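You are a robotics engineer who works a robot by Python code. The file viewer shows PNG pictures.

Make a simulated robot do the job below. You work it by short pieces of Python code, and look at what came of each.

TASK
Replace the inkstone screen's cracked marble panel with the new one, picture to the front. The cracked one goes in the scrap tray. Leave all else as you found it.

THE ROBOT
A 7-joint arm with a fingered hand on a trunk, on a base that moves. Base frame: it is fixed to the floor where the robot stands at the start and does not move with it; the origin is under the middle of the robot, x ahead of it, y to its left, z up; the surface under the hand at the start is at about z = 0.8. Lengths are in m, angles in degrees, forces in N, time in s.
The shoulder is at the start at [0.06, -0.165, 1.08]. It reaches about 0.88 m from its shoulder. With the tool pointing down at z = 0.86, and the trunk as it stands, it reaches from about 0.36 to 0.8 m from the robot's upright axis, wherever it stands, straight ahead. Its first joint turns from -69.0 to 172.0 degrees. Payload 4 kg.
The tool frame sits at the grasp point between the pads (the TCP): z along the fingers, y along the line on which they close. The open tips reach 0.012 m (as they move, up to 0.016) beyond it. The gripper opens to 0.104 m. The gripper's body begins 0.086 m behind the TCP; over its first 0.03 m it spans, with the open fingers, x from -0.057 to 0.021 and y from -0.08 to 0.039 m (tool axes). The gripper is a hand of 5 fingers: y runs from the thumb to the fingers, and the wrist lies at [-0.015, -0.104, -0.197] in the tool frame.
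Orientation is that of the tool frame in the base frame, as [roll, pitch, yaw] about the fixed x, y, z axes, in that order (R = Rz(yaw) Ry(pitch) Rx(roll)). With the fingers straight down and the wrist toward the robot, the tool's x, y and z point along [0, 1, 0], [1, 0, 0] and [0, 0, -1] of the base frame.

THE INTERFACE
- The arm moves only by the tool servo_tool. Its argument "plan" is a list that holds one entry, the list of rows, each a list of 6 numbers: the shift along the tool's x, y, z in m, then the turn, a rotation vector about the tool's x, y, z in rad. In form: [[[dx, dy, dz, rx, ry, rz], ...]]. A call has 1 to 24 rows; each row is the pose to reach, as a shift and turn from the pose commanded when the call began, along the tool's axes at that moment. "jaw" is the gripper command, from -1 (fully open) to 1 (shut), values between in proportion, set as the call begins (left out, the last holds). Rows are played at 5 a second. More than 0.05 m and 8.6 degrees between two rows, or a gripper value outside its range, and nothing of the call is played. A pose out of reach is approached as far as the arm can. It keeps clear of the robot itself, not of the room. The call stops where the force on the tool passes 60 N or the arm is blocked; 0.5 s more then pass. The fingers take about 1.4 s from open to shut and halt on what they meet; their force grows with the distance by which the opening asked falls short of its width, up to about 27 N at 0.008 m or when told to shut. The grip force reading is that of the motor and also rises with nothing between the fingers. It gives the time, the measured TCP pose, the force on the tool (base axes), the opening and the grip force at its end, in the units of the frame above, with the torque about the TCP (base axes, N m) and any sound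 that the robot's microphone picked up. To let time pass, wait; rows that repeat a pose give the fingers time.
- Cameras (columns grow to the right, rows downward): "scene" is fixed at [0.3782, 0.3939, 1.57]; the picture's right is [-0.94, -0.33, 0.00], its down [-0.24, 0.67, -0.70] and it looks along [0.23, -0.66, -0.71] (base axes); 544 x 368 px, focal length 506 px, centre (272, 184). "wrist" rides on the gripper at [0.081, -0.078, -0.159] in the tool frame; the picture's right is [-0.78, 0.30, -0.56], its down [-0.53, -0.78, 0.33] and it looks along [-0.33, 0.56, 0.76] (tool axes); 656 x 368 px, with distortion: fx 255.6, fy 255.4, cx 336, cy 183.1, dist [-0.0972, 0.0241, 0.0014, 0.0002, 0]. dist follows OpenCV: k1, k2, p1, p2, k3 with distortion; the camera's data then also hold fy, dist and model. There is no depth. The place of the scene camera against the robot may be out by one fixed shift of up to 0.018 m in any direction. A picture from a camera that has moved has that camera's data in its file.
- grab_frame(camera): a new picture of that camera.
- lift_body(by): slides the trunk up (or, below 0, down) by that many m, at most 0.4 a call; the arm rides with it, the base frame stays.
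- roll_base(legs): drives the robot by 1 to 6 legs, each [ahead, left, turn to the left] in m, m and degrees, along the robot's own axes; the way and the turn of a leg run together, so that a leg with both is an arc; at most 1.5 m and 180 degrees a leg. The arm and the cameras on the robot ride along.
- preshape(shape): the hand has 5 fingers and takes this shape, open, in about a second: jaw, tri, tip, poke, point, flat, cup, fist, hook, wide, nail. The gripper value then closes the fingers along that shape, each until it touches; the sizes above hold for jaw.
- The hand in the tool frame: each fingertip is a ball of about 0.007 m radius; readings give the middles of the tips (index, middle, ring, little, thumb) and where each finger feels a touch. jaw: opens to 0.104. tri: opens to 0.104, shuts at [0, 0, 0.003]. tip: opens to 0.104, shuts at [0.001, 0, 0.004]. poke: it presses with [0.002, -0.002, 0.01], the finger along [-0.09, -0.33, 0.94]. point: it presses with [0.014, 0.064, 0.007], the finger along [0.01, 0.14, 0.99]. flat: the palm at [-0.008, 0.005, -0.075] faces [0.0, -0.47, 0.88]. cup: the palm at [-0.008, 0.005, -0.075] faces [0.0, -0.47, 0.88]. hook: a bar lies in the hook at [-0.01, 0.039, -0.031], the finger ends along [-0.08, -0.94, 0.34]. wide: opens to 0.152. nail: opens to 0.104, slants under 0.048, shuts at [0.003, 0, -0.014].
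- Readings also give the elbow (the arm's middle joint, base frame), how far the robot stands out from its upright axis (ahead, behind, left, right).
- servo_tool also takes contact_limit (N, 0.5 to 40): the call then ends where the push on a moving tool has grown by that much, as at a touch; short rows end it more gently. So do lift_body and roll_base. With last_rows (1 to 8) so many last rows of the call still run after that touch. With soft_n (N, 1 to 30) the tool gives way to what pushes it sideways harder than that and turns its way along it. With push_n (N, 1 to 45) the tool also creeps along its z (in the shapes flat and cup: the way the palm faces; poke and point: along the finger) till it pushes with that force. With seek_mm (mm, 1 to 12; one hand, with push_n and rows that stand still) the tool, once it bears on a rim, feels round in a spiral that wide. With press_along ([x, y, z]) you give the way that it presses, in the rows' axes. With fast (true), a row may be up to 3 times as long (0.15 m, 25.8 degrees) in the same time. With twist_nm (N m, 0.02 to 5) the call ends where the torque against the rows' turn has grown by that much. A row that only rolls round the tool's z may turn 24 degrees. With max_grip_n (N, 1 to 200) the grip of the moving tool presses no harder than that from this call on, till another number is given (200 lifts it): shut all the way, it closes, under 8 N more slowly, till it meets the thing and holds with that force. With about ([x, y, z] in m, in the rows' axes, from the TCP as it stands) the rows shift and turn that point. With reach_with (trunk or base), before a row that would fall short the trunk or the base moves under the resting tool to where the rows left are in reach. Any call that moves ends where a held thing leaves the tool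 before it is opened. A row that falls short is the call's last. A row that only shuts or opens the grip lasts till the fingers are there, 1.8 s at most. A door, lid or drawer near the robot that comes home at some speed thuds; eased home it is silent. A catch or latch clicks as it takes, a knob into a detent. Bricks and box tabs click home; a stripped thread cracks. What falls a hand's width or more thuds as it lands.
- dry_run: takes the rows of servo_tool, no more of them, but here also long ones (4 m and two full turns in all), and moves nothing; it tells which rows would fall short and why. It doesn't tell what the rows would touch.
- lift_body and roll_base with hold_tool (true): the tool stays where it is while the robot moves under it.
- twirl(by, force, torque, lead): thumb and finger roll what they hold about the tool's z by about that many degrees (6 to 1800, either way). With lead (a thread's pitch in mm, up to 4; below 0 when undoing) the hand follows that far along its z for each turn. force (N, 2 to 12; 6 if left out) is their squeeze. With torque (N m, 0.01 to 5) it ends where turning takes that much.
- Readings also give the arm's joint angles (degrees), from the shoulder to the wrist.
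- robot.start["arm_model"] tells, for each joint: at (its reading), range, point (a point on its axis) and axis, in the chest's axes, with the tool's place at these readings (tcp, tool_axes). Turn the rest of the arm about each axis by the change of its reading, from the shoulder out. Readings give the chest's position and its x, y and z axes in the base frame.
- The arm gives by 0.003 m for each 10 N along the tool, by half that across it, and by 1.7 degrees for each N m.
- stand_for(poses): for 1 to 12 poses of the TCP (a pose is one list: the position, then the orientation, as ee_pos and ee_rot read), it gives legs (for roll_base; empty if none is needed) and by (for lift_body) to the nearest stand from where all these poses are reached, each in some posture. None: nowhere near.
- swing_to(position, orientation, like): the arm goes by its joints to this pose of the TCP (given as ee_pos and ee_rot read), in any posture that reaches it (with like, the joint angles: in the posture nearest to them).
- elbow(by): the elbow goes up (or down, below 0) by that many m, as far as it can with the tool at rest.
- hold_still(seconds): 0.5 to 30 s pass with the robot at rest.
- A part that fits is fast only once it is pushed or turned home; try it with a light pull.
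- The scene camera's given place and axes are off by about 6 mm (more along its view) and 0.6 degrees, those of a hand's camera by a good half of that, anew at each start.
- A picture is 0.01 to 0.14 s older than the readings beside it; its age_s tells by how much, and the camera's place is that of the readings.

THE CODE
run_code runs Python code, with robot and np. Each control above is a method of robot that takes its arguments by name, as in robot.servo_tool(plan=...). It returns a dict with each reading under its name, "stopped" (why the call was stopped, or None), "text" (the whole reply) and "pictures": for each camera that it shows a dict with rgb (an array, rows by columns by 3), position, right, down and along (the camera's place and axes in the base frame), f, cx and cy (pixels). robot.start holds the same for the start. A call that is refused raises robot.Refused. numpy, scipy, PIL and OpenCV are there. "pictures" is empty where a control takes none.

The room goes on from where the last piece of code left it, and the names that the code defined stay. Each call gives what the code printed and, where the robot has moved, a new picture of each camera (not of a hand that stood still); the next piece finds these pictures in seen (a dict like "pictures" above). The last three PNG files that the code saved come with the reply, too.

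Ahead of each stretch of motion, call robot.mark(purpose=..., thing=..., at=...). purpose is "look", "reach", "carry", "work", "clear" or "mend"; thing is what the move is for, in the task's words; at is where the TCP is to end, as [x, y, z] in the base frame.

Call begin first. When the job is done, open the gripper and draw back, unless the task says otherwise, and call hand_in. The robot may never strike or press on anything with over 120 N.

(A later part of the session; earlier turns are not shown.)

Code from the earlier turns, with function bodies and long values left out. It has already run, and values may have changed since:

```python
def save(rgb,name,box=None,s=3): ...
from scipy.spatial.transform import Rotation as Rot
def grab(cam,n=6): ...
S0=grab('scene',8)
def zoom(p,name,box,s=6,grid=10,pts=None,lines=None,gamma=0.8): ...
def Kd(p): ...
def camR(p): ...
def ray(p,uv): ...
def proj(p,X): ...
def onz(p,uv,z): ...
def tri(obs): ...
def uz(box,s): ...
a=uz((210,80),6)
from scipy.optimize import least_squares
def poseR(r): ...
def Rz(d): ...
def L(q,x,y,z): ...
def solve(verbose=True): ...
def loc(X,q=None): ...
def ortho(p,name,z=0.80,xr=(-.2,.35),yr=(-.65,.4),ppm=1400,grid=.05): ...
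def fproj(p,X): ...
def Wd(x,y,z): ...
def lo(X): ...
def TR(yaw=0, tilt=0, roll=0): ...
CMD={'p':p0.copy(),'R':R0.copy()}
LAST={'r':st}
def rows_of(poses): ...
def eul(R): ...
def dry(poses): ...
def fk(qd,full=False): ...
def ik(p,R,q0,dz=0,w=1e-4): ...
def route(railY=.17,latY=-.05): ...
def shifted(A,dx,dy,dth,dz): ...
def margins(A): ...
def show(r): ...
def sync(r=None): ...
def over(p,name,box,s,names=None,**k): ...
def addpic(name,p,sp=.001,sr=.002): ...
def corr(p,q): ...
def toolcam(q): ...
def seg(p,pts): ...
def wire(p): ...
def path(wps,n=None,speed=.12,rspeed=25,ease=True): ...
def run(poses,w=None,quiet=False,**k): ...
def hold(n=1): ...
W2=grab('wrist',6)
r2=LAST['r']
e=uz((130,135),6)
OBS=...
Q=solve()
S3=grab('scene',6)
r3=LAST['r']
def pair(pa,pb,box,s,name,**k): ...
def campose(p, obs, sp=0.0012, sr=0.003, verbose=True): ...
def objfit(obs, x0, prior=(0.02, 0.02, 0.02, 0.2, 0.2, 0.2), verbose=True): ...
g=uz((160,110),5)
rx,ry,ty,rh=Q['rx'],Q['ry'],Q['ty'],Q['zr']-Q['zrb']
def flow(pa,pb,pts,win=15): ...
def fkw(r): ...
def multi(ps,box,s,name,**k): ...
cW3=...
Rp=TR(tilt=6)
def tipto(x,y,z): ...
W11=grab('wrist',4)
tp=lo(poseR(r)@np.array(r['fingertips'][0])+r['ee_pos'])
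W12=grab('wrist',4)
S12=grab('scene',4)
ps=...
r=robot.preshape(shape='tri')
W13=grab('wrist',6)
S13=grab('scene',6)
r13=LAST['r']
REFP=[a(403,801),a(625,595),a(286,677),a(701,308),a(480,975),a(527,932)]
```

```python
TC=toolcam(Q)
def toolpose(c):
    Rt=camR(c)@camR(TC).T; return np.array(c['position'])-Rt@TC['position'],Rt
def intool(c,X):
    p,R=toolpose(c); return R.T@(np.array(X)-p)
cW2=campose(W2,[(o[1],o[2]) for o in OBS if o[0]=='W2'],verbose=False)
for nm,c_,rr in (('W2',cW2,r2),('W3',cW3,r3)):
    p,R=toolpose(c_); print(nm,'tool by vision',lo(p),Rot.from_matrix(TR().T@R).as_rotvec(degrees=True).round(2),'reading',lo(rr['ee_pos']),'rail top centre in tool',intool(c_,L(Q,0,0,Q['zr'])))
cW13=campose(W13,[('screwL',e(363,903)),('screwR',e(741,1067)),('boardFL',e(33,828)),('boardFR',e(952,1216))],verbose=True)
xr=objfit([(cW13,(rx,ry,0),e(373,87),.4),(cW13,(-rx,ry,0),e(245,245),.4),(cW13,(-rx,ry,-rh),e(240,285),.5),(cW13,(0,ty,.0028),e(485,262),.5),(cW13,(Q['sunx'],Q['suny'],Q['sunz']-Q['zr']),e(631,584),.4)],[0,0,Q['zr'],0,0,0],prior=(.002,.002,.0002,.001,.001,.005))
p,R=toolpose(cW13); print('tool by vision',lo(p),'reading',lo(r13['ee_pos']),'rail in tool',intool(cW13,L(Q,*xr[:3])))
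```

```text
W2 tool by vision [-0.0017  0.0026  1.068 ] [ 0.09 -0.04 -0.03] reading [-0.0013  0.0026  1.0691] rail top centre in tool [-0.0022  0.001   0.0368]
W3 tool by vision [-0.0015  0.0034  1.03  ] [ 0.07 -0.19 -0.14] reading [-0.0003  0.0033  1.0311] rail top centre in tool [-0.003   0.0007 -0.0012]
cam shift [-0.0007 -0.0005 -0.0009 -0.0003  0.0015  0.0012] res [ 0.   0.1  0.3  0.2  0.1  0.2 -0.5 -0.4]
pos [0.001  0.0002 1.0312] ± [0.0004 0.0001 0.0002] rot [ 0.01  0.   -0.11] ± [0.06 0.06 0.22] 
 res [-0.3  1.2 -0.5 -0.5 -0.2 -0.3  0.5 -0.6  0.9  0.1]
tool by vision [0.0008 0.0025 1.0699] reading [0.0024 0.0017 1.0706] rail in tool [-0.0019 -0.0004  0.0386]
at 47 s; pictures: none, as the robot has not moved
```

```python
ps=path([(Wd(.0032,.0003,1.043),TR())],speed=.05)
r=run(ps,w=.03)
r=run(hold(3),w=0,max_grip_n=6)
W14=grab('wrist',6); S14=grab('scene',6); r14=LAST['r']; RAIL_SEAT=(CMD['p'].copy(),CMD['R'].copy())
zoom(W14,'a.png',(160,110,450,320),s=5)
print(flow(S13,S14,REFP[:3],9).round(2))
```

```text
t 50.4 stopped: None | loc [0.0025 0.0007 1.0417] rot [ 0.1   0.2  -0.02] | F [0.3 0.2 0.2] T [0.009 0.003 0.01 ] | w 0.0375 g 1.5
     fingertips: [[0.0081, 0.0253, 0.0052], [-0.0089, 0.0259, 0.0043], [-0.0244, -0.0067, -0.0558], [-0.0365, -0.0089, -0.062], [0.0003, -0.0264, 0.0029]]
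     joint angles: [-13.3, 122.9, 18.1, 102.7, 94.9, -57.9, 47.9]
     joints allow a turn about the tool's z of: [120.0, -140.0]
     chest position: [0.0013, 0.1968, 1.0774]
     cmd [0.0032 0.0003 1.043 ]
t 52.4 stopped: None | loc [0.0029 0.0009 1.0416] rot [ 0.1   0.2  -0.02] | F [ 0.8  0.1 -0.5] T [-0.044  0.006 -0.01 ] | w 0.0132 g 5.9
     mean force: [0.2, -0.19, 0.06]
     fingertips: [[0.0082, 0.0132, 0.0043], [-0.0088, 0.012, 0.0026], [-0.0251, -0.0074, -0.06], [-0.0363, -0.0071, -0.0651], [0.0007, -0.0134, 0.0025]]
     touch: [[0.0112, 0.0104, 0.0096], [-0.0102, 0.0067, 0.0044], -, -, [-0.0006, -0.0071, 0.0027]]
     joint angles: [-13.3, 122.9, 18.1, 102.8, 94.9, -57.9, 48.0]
     joints allow a turn about the tool's z of: [120.0, -140.0]
     chest position: [0.0026, 0.1971, 1.0775]
     cmd [0.0032 0.0003 1.043 ]
[[ 0.01 -0.01]
 [-0.07  0.02]
 [ 0.23 -0.  ]]
at 52 s; pictures: scene, wrist, a.png
```

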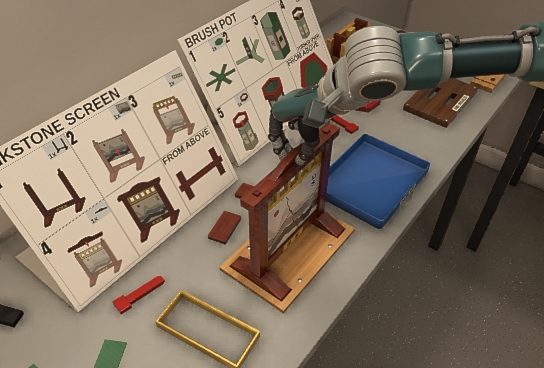

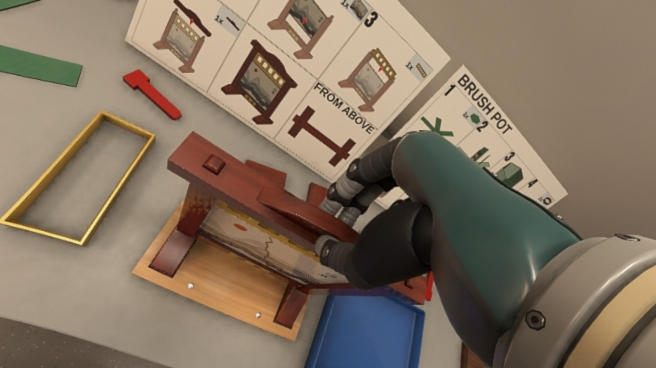

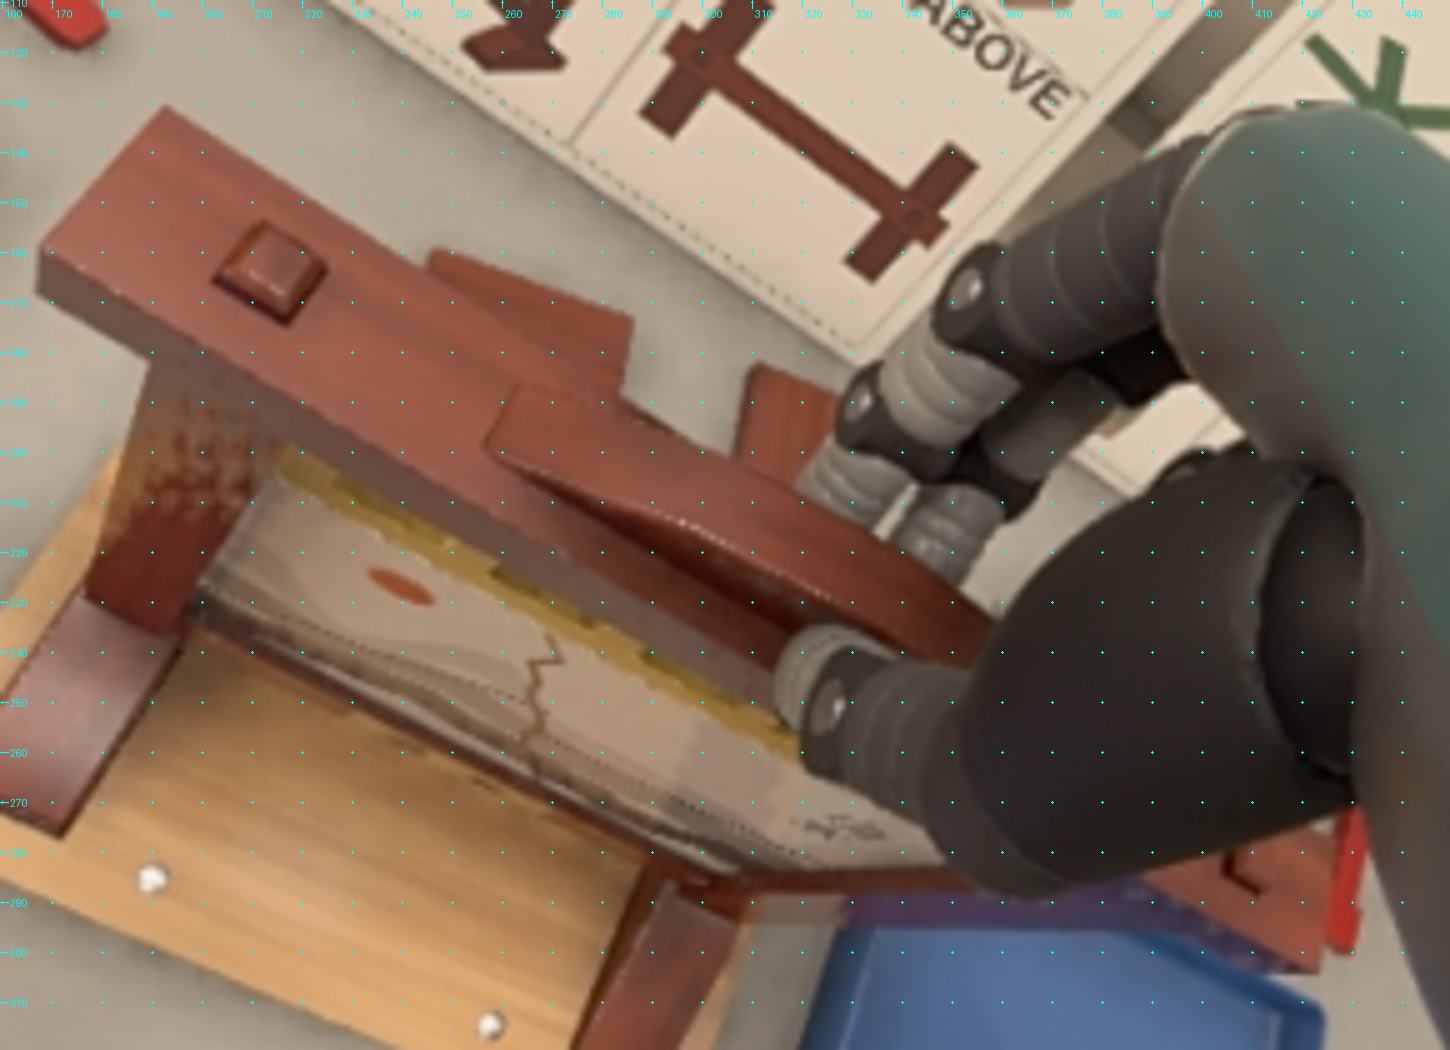

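```python
robot.mark(purpose='work',thing="the screen's top rail",at=list(map(float,Wd(.0032,.0003,1.068))))
ps=[(Wd(.0032,.0003,1.043+dz),TR()) for dz in (.001,.003,.0055,.008)]
r=run(ps,contact_limit=3)
W15=grab('wrist',4); S15=grab('scene',4)
print(flow(S14,S15,REFP[:2]+REFP[4:],9).round(2)); print(flow(W14,W15,[g(165,106),g(40,245),g(486,440),g(1318,972)],11).round(2))
zoom(W15,'a.png',(160,110,450,320),s=5)
```

```text
t 53.7 stopped: None | loc [0.0024 0.0002 1.0505] rot [ 0.1   0.1  -0.02] | F [ 1.6  0.3 -1.6] T [-0.031 -0.032 -0.03 ] | w 0.0131 g 6.3
     fingertips: [[0.0082, 0.0132, 0.0043], [-0.0088, 0.012, 0.0026], [-0.0255, -0.0037, -0.0655], [-0.0369, -0.0052, -0.0709], [0.0007, -0.0134, 0.0025]]
     touch: [[0.0109, 0.011, 0.0089], [-0.0091, 0.0077, 0.0031], -, -, [0.0007, -0.007, 0.0023]]
     joint angles: [-12.8, 123.2, 18.6, 102.2, 95.8, -58.7, 47.2]
     joints allow a turn about the tool's z of: [110.0, -130.0]
     chest position: [0.0027, 0.1969, 1.0775]
     cmd [0.0032 0.0003 1.051 ]
[[ 0.02  0.02]
 [ 0.    0.04]
 [ 0.02  0.1 ]
 [ 0.09 -0.08]]
[[-0.1  -0.8 ]
 [-0.16 -0.73]
 [-0.05 -0.23]
 [-1.58  0.05]]
at 54 s; pictures: scene, wrist, a.png
```

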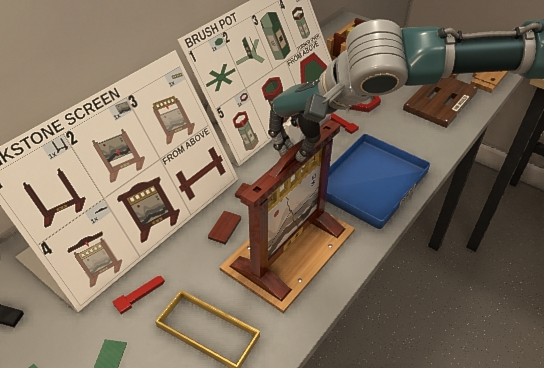

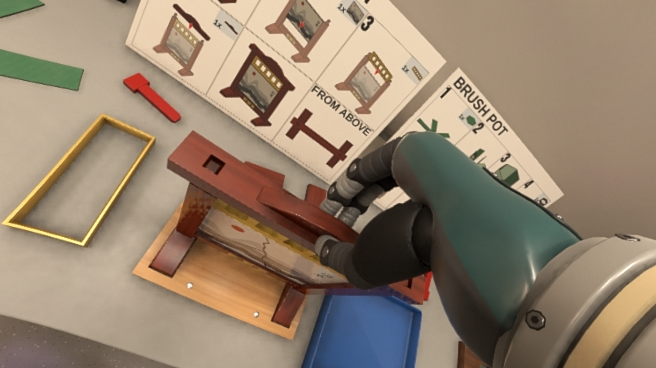

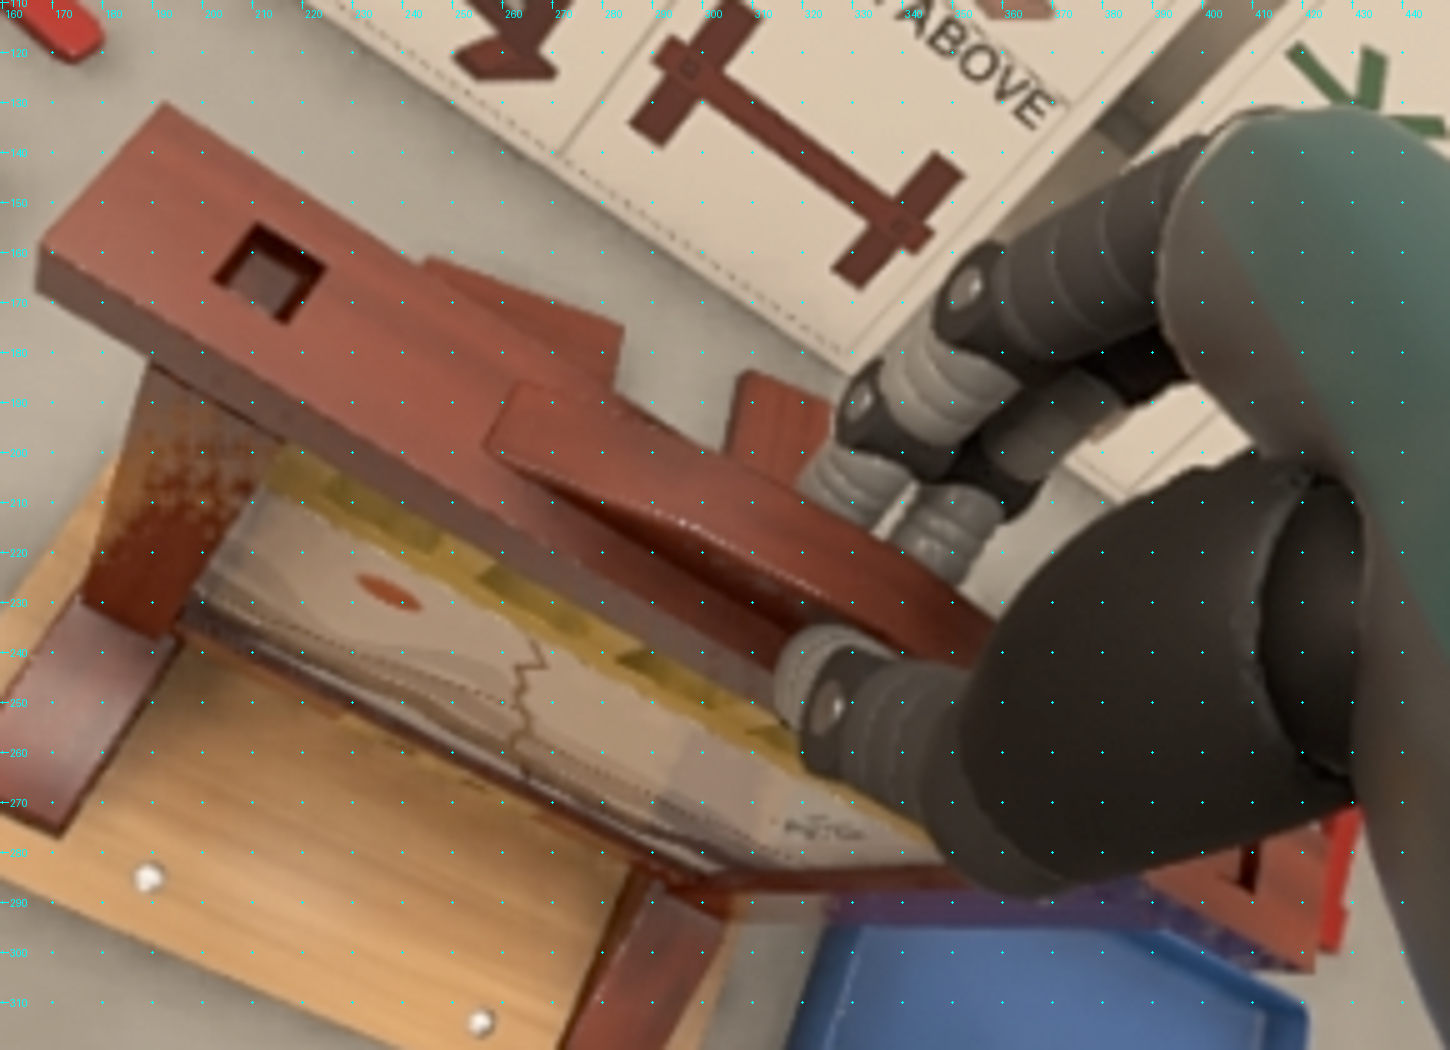

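```python
ps=[(Wd(.0030,.0003,1.051+dz),TR()) for dz in (.003,.007,.011,.016,.021)]
r=run(ps,contact_limit=3)
W16=grab('wrist',6); S16=grab('scene',6); r16=LAST['r']
print(flow(S14,S16,REFP[:2]+REFP[4:],9).round(2)); print(flow(W14,W16,[g(165,106),g(40,245),g(486,440),g(1318,972)],11).round(2))
zoom(W16,'a.png',(160,110,450,320),s=5)
zoom(S16,'b.png',(225,100,355,230),s=8)
```

```text
t 55.2 stopped: None | loc [0.0023 0.0003 1.0713] rot [ 0.1   0.2  -0.02] | F [ 0.4  0.1 -0.6] T [-0.029  0.022  0.   ] | w 0.0132 g 5.5
     fingertips: [[0.0082, 0.0122, 0.0035], [-0.0088, 0.012, 0.0026], [-0.0255, -0.0037, -0.0655], [-0.0369, -0.0052, -0.0709], [0.0007, -0.0134, 0.0025]]
     touch: [[0.0087, 0.0068, 0.0047], [-0.0087, 0.0071, 0.0033], -, -, [-0.0001, -0.0073, 0.0027]]
     joint angles: [-12.2, 124.3, 20.1, 100.1, 98.5, -60.8, 45.1]
     joints allow a turn about the tool's z of: [110.0, -130.0]
     chest position: [0.0024, 0.197, 1.0775]
     cmd [0.003  0.0003 1.072 ]
[[ 0.01  0.03]
 [ 0.05  0.03]
 [ 0.04  0.1 ]
 [ 0.07 -0.07]]
[[ -0.32  -0.6 ]
 [ -0.67  -0.79]
 [ -0.04  -0.09]
 [  2.96 -28.44]]
at 55 s; pictures: scene, wrist, a.png, b.png
```

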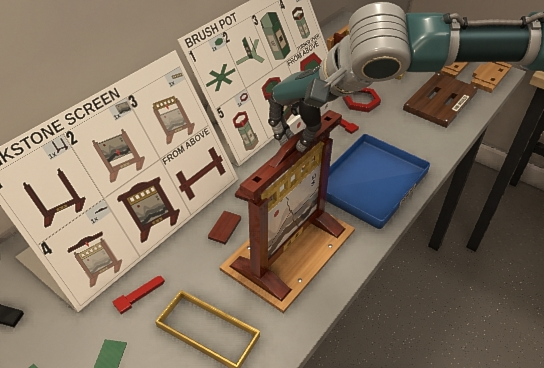

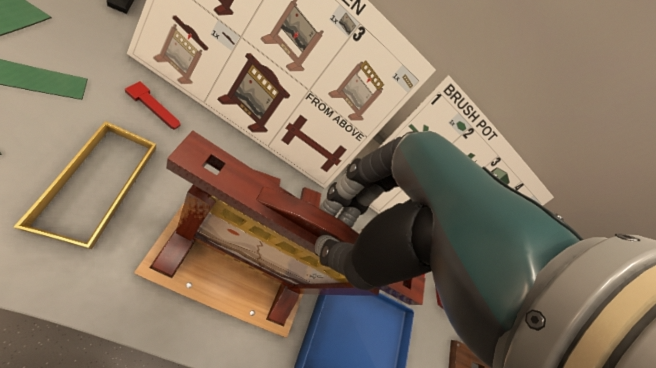

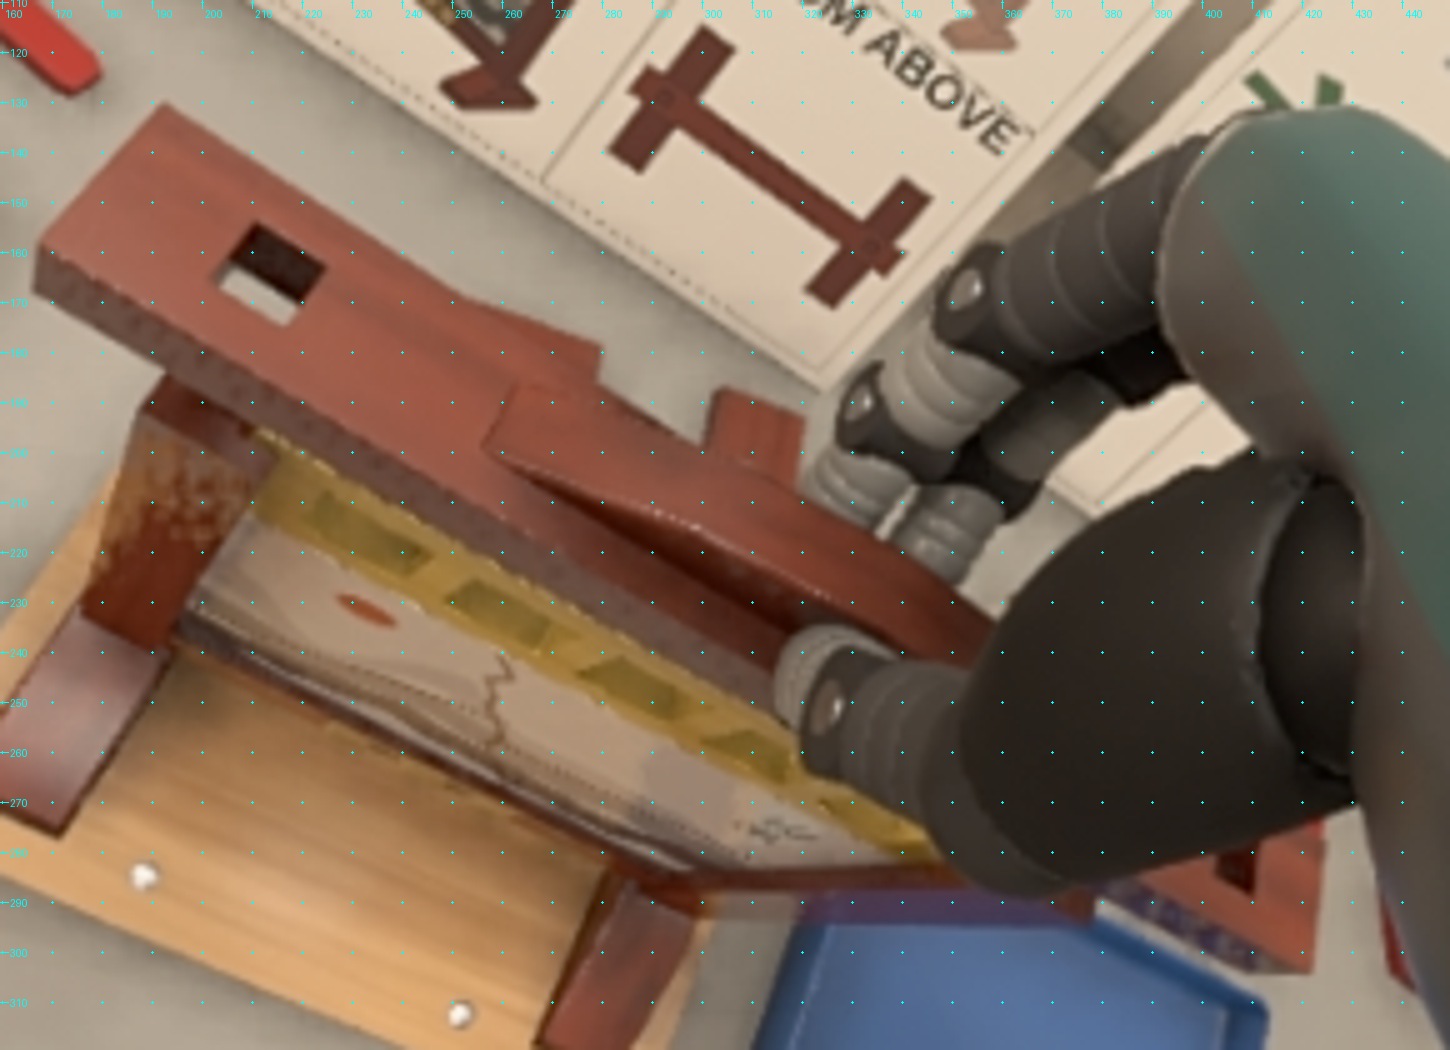

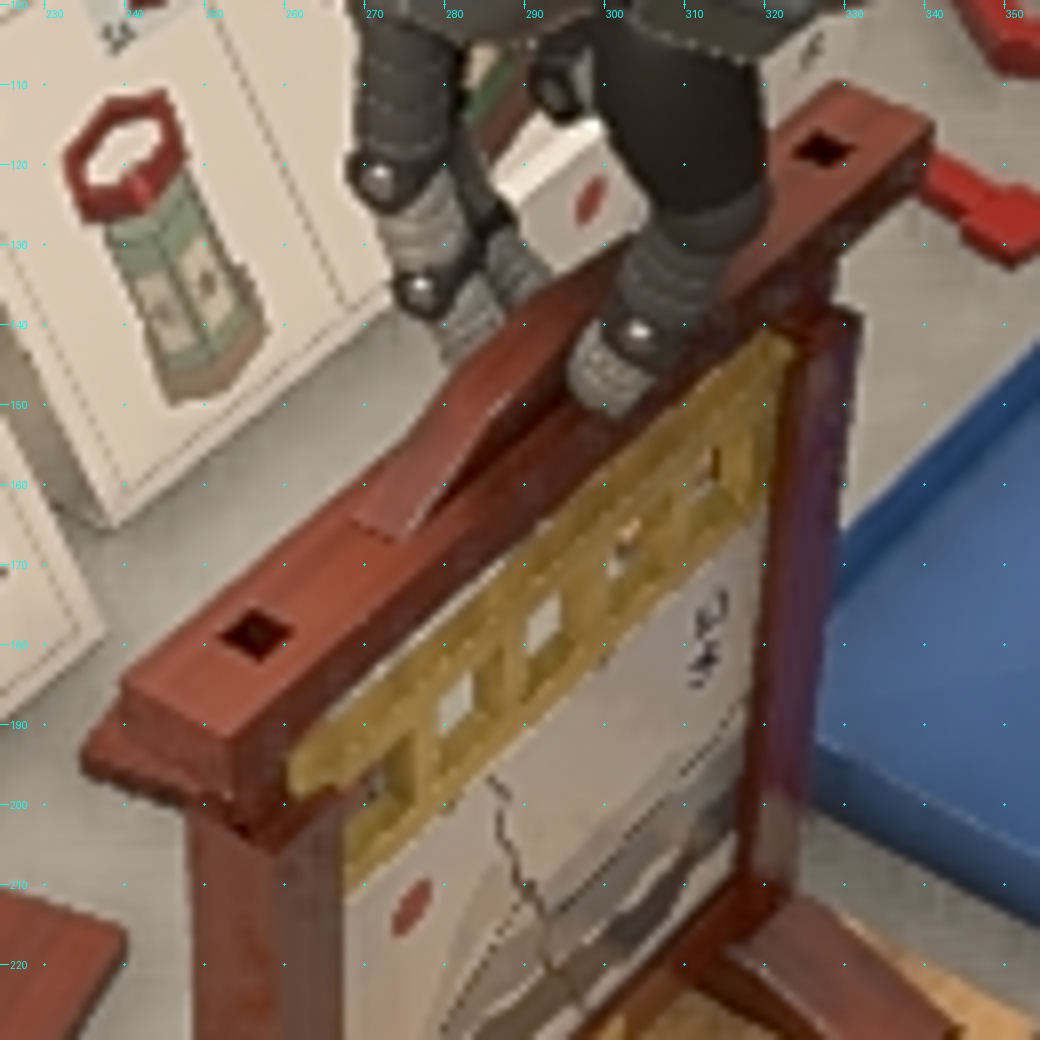

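```python
RAILP=(-.110,.155)
ps=path([(Wd(-.04,.012,1.076),TR()),(Wd(-.09,.07,1.02),TR()),(Wd(-.108,.14,.91),TR()),(Wd(*RAILP,.838),TR())],speed=.14)
t=robot.dry_run(plan=[rows_of(ps+[(Wd(*RAILP,.822),TR())])])['text'].split('\n')[0]; print(t)
if t.startswith('every'):
    robot.mark(purpose='carry',thing="the screen's top rail",at=list(map(float,Wd(*RAILP,.827))))
    r=run(ps)
    W17=grab('wrist',4); print(flow(W16,W17,[g(165,106),g(40,245),g(486,440)],11).round(2))
```

```text
every row is in reach
t 58.8 stopped: None | loc [-0.1118  0.1564  0.836 ] rot [ 0.1   0.2  -0.02] | F [-0.9  0.2 -1.9] T [-0.009 -0.003 -0.03 ] | w 0.0104 g 6.3
     fingertips: [[0.0088, 0.0113, 0.0044], [-0.0088, 0.012, 0.0026], [-0.0255, -0.0037, -0.0655], [-0.0369, -0.0052, -0.0709], [0.0007, -0.0127, 0.0035]]
     touch: [[0.0091, 0.0065, 0.0035], [-0.0083, 0.0068, 0.0029], -, -, [0.0014, -0.0071, 0.0027]]
     joint angles: [-47.5, 135.7, 29.6, 130.6, 52.3, -58.1, 113.5]
     joints allow a turn about the tool's z of: [70.0, -60.0]
     chest position: [0.0022, 0.1992, 1.0783]
     cmd [-0.11   0.155  0.838]
[[ 1.82  2.59]
 [ 2.44  0.6 ]
 [-0.82 -0.52]]
at 59 s; pictures: scene, wrist
```

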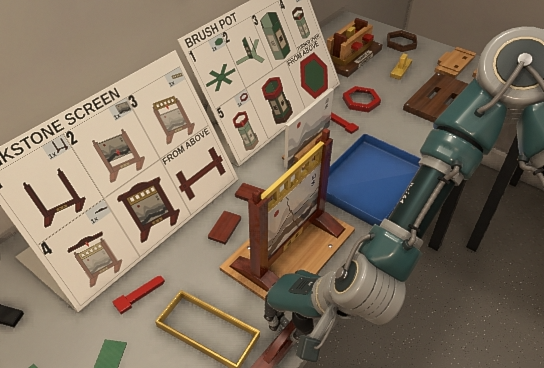

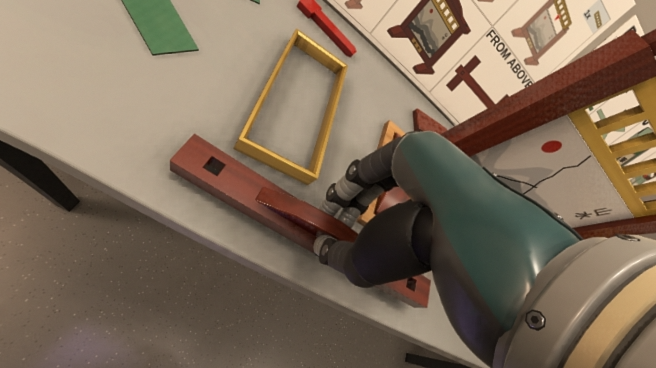

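```python
ps=[(Wd(*RAILP,z),TR()) for z in (.835,.832,.8295,.8275,.826,.8245,.823)]
r=run(ps,contact_limit=2.5)
W18=grab('wrist',4); print(flow(W16,W18,[g(165,106),g(40,245),g(486,440)],11).round(2))
zoom(W18,'a.png',(160,110,450,320),s=5)
```

```text
t 60.3 stopped: stopped in row 5: the force on the tool changed by as much as was asked; the commanded pose now lies on the row's line, as far along as the tool got | loc [-0.111   0.153   0.8282] rot [ 0.1   0.2  -0.02] | F [1.  0.1 0.4] T [ 0.025 -0.013  0.01 ] | w 0.0103 g 5.8
     fingertips: [[0.0088, 0.0113, 0.0044], [-0.0088, 0.012, 0.0026], [-0.0255, -0.0037, -0.0655], [-0.0369, -0.0052, -0.0709], [0.0007, -0.0127, 0.0035]]
     touch: [[0.0086, 0.0072, 0.0045], [-0.0085, 0.0061, 0.0028], -, -, [0.0013, -0.008, 0.0033]]
     joint angles: [-49.2, 135.7, 29.5, 130.5, 50.4, -58.2, 114.7]
     joints allow a turn about the tool's z of: [70.0, -180.0]
     chest position: [0.0021, 0.1993, 1.0782]
     stopped in row 5: the force on the tool changed by as much as was asked; the commanded pose now lies on the row's line, as far along as the tool got
     cmd [-0.111   0.153   0.8282]
[[ 1.62 -1.05]
 [ 1.31 -1.97]
 [-0.38 -0.92]]
at 60 s; pictures: scene, wrist, a.png
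```

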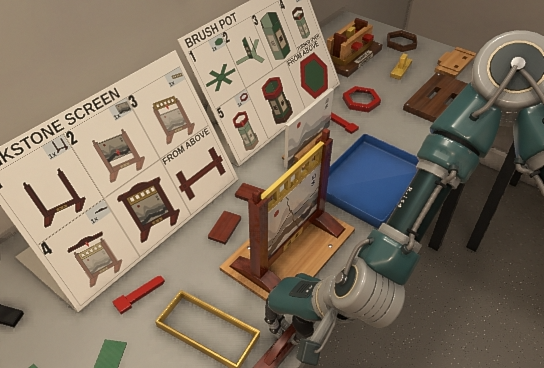

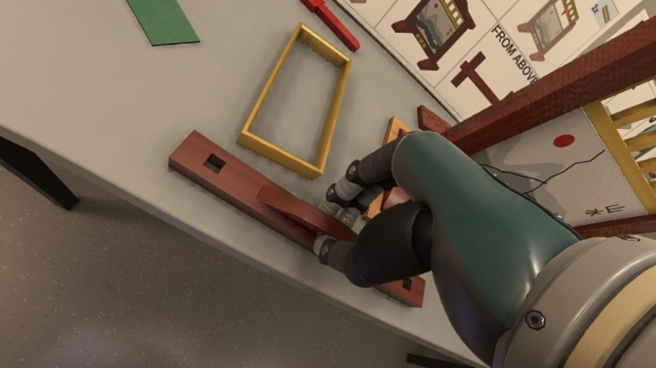

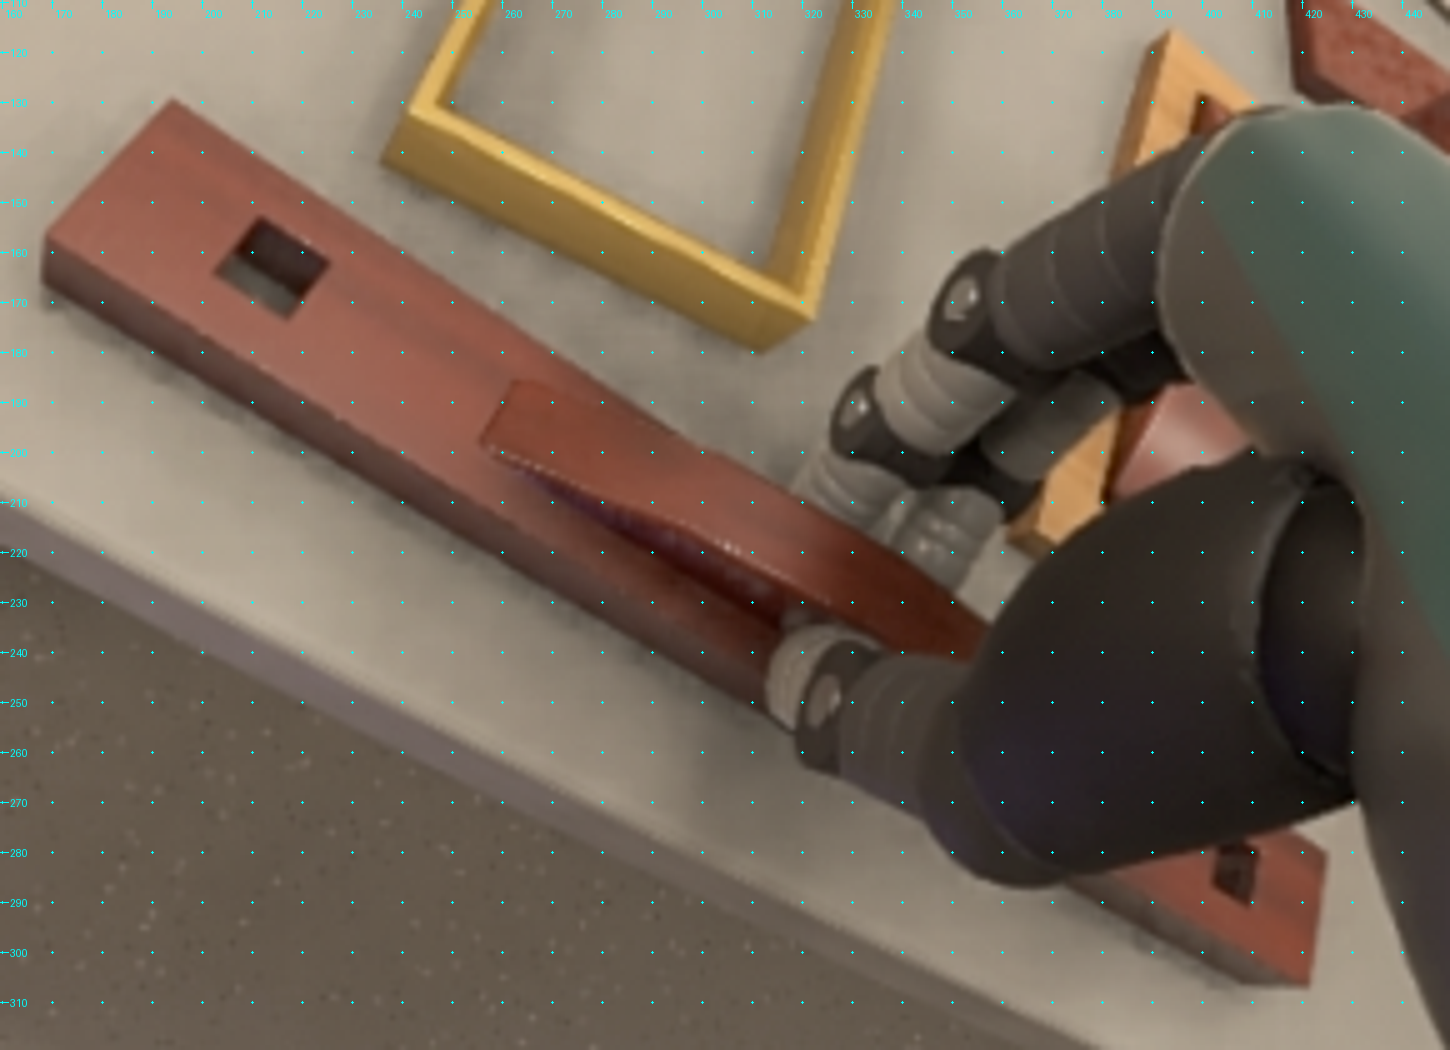

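```python
RT=np.array([[0,1,0],[1,0,0],[0,0,-1.]])  # part axes (X depth, Y left, Z up) -> tool axes
def handfit(obs,x0,prior=(.01,.01,.01,.2,.2,.2),verbose=True):
    # pose of a part relative to the tool, given in X/Y/Z sense (as with the hand straight down)
    x0=np.array(x0,float)
    Xt=lambda x,m:RT@(x[:3]+Rot.from_rotvec(x[3:]).as_matrix()@np.array(m,float))
    s=least_squares(lambda x:np.r_[np.concatenate([(proj(TC,Xt(x,m))[0]-u)/sg for m,u,sg in obs]),(x-x0)/prior],x0,x_scale=.001)
    C=np.sqrt(np.diag(np.linalg.inv(s.jac.T@s.jac)))
    if verbose: print('pos',s.x[:3].round(4),'±',C[:3].round(4),'rot',np.degrees(s.x[3:]).round(2),'±',np.degrees(C[3:]).round(2),' res',s.fun[:-6].round(1))
    return s.x
RM=[(rx,ry,0),(-rx,ry,0),(-rx,ry,-rh),(-rx,-ry,0),(-.0066,.0565,0.001),(.0066,.0565,0.001)]
for nm,pts in (('W14',[(165,106),(40,245),(35,294),(1318,972),(484,443),(516,384)]),('W16',[(165,102),(39,241),(33,291),(1313,974),(483,442),(516,383)]),('W18',[(173,98),(46,233),(41,282),(1309,988),(479,442),(513,379)])):
    print(nm); handfit([(m,g(*u),.4) for m,u in zip(RM,pts)],[0,0,-.01,0,0,0])
RAIL_TAB=(CMD['p'].copy(),CMD['R'].copy())
robot.mark(purpose='clear',thing="the screen's top rail",at=list(map(float,Wd(-.11,.153,.86))))
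r=run(hold(2),w=.045)
W19=grab('wrist',6); zoom(W19,'a.png',(160,110,450,320),s=5)
```

```text
W14
pos [-0.0009  0.0015 -0.0122] ± [0.0002 0.0002 0.0004] rot [-1.79  3.22 -0.81] ± [0.23 1.13 0.13]  res [-1.5  3.3  0.2 -2.   0.4 -1.9  0.1 -0.5 -2.1  3.9  2.9 -2.7]
W16
pos [-0.0011  0.0016 -0.0122] ± [0.0002 0.0002 0.0004] rot [-1.35  3.33 -0.91] ± [0.23 1.13 0.13]  res [-1.6  3.4  0.2 -2.   0.5 -2.2  0.1 -0.5 -1.9  3.9  2.8 -2.6]
W18
pos [-0.0015  0.002  -0.0131] ± [0.0002 0.0002 0.0004] rot [-1.96  2.05 -2.14] ± [0.24 1.14 0.13]  res [-1.7  3.4 -0.2 -1.5  0.6 -2.  -0.1 -0.2 -1.8  2.1  3.4 -1.9]
t 62.0 stopped: None | loc [-0.1112  0.1553  0.8277] rot [ 0.1   0.2  -0.02] | F [ 0.3 -0.6 -0.4] T [-0.029  0.022 -0.01 ] | w 0.0449 g 0.1
     mean force: [-0.03, -0.39, -0.08]
     fingertips: [[0.0091, 0.0291, 0.0039], [-0.0088, 0.0307, 0.004], [-0.0251, -0.0068, -0.0556], [-0.0365, -0.0078, -0.0617], [0.0011, -0.0307, 0.0028]]
     joint angles: [-49.4, 135.9, 29.6, 130.4, 50.3, -58.2, 114.9]
     joints allow a turn about the tool's z of: [70.0, -180.0]
     chest position: [0.0021, 0.1993, 1.0783]
     cmd [-0.111   0.153   0.8282]
at 62 s; pictures: scene, wrist, a.png
```

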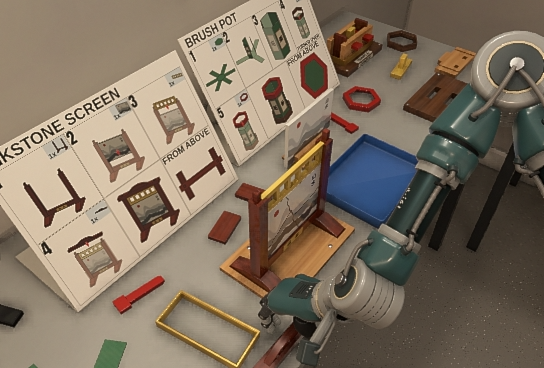

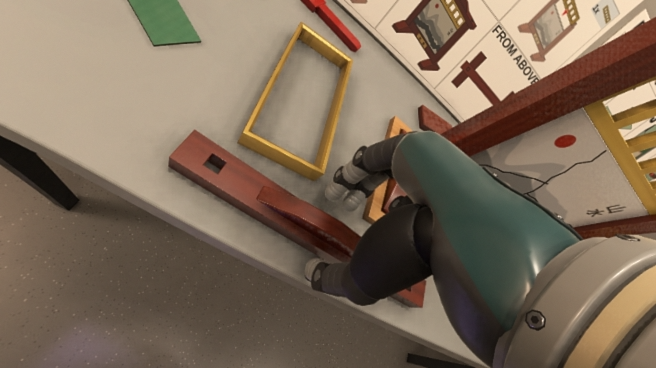

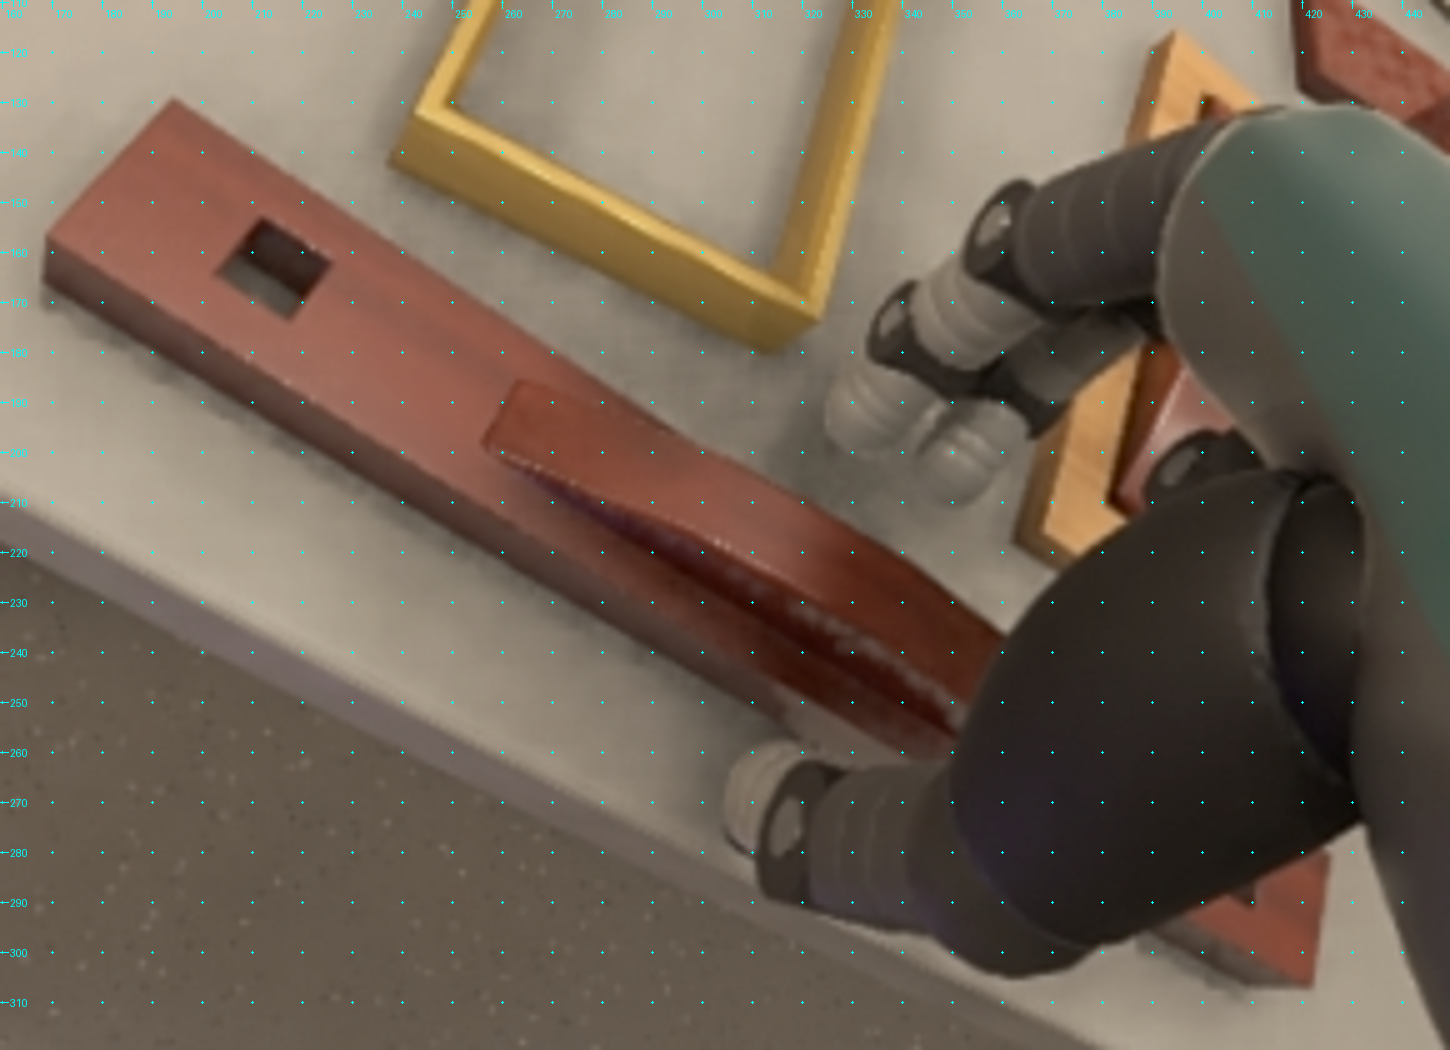

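```python
robot.mark(purpose='reach',thing="the screen's gold lattice",at=list(map(float,Wd(.003,0,1.013))))
ps=path([(Wd(-.110,.15,.87),TR()),(Wd(-.10,.09,.98),TR()),(Wd(-.06,.03,1.055),TR()),(Wd(-.015,.004,1.06),TR()),(Wd(.003,.0003,1.045),TR())],speed=.15)
r=run(ps,w=.04)
W20=grab('wrist',8); S20=grab('scene',8); r20=LAST['r']
zoom(W20,'a.png',(160,140,430,330),s=6)
zoom(S20,'b.png',(235,115,345,235),s=9)
zoom(W12,'c.png',(430,0,656,180),s=6)
```

```text
t 65.4 stopped: None | loc [0.0021 0.0029 1.0455] rot [-0.4   0.   -0.02] | F [ 0.1  0.3 -0.7] T [ 0.047  0.016 -0.01 ] | w 0.0406 g 0.0
     fingertips: [[0.0092, 0.0271, 0.0037], [-0.0078, 0.0275, 0.0036], [-0.0251, -0.0068, -0.0556], [-0.0367, -0.0078, -0.0605], [-0.0004, -0.028, 0.0035]]
     joint angles: [-16.0, 120.2, 23.7, 102.7, 92.0, -61.9, 48.5]
     joints allow a turn about the tool's z of: [110.0, -130.0]
     chest position: [0.0024, 0.1971, 1.0773]
     cmd [0.003  0.0003 1.045 ]
at 65 s; pictures: scene, wrist, a.png, b.png, c.png
```

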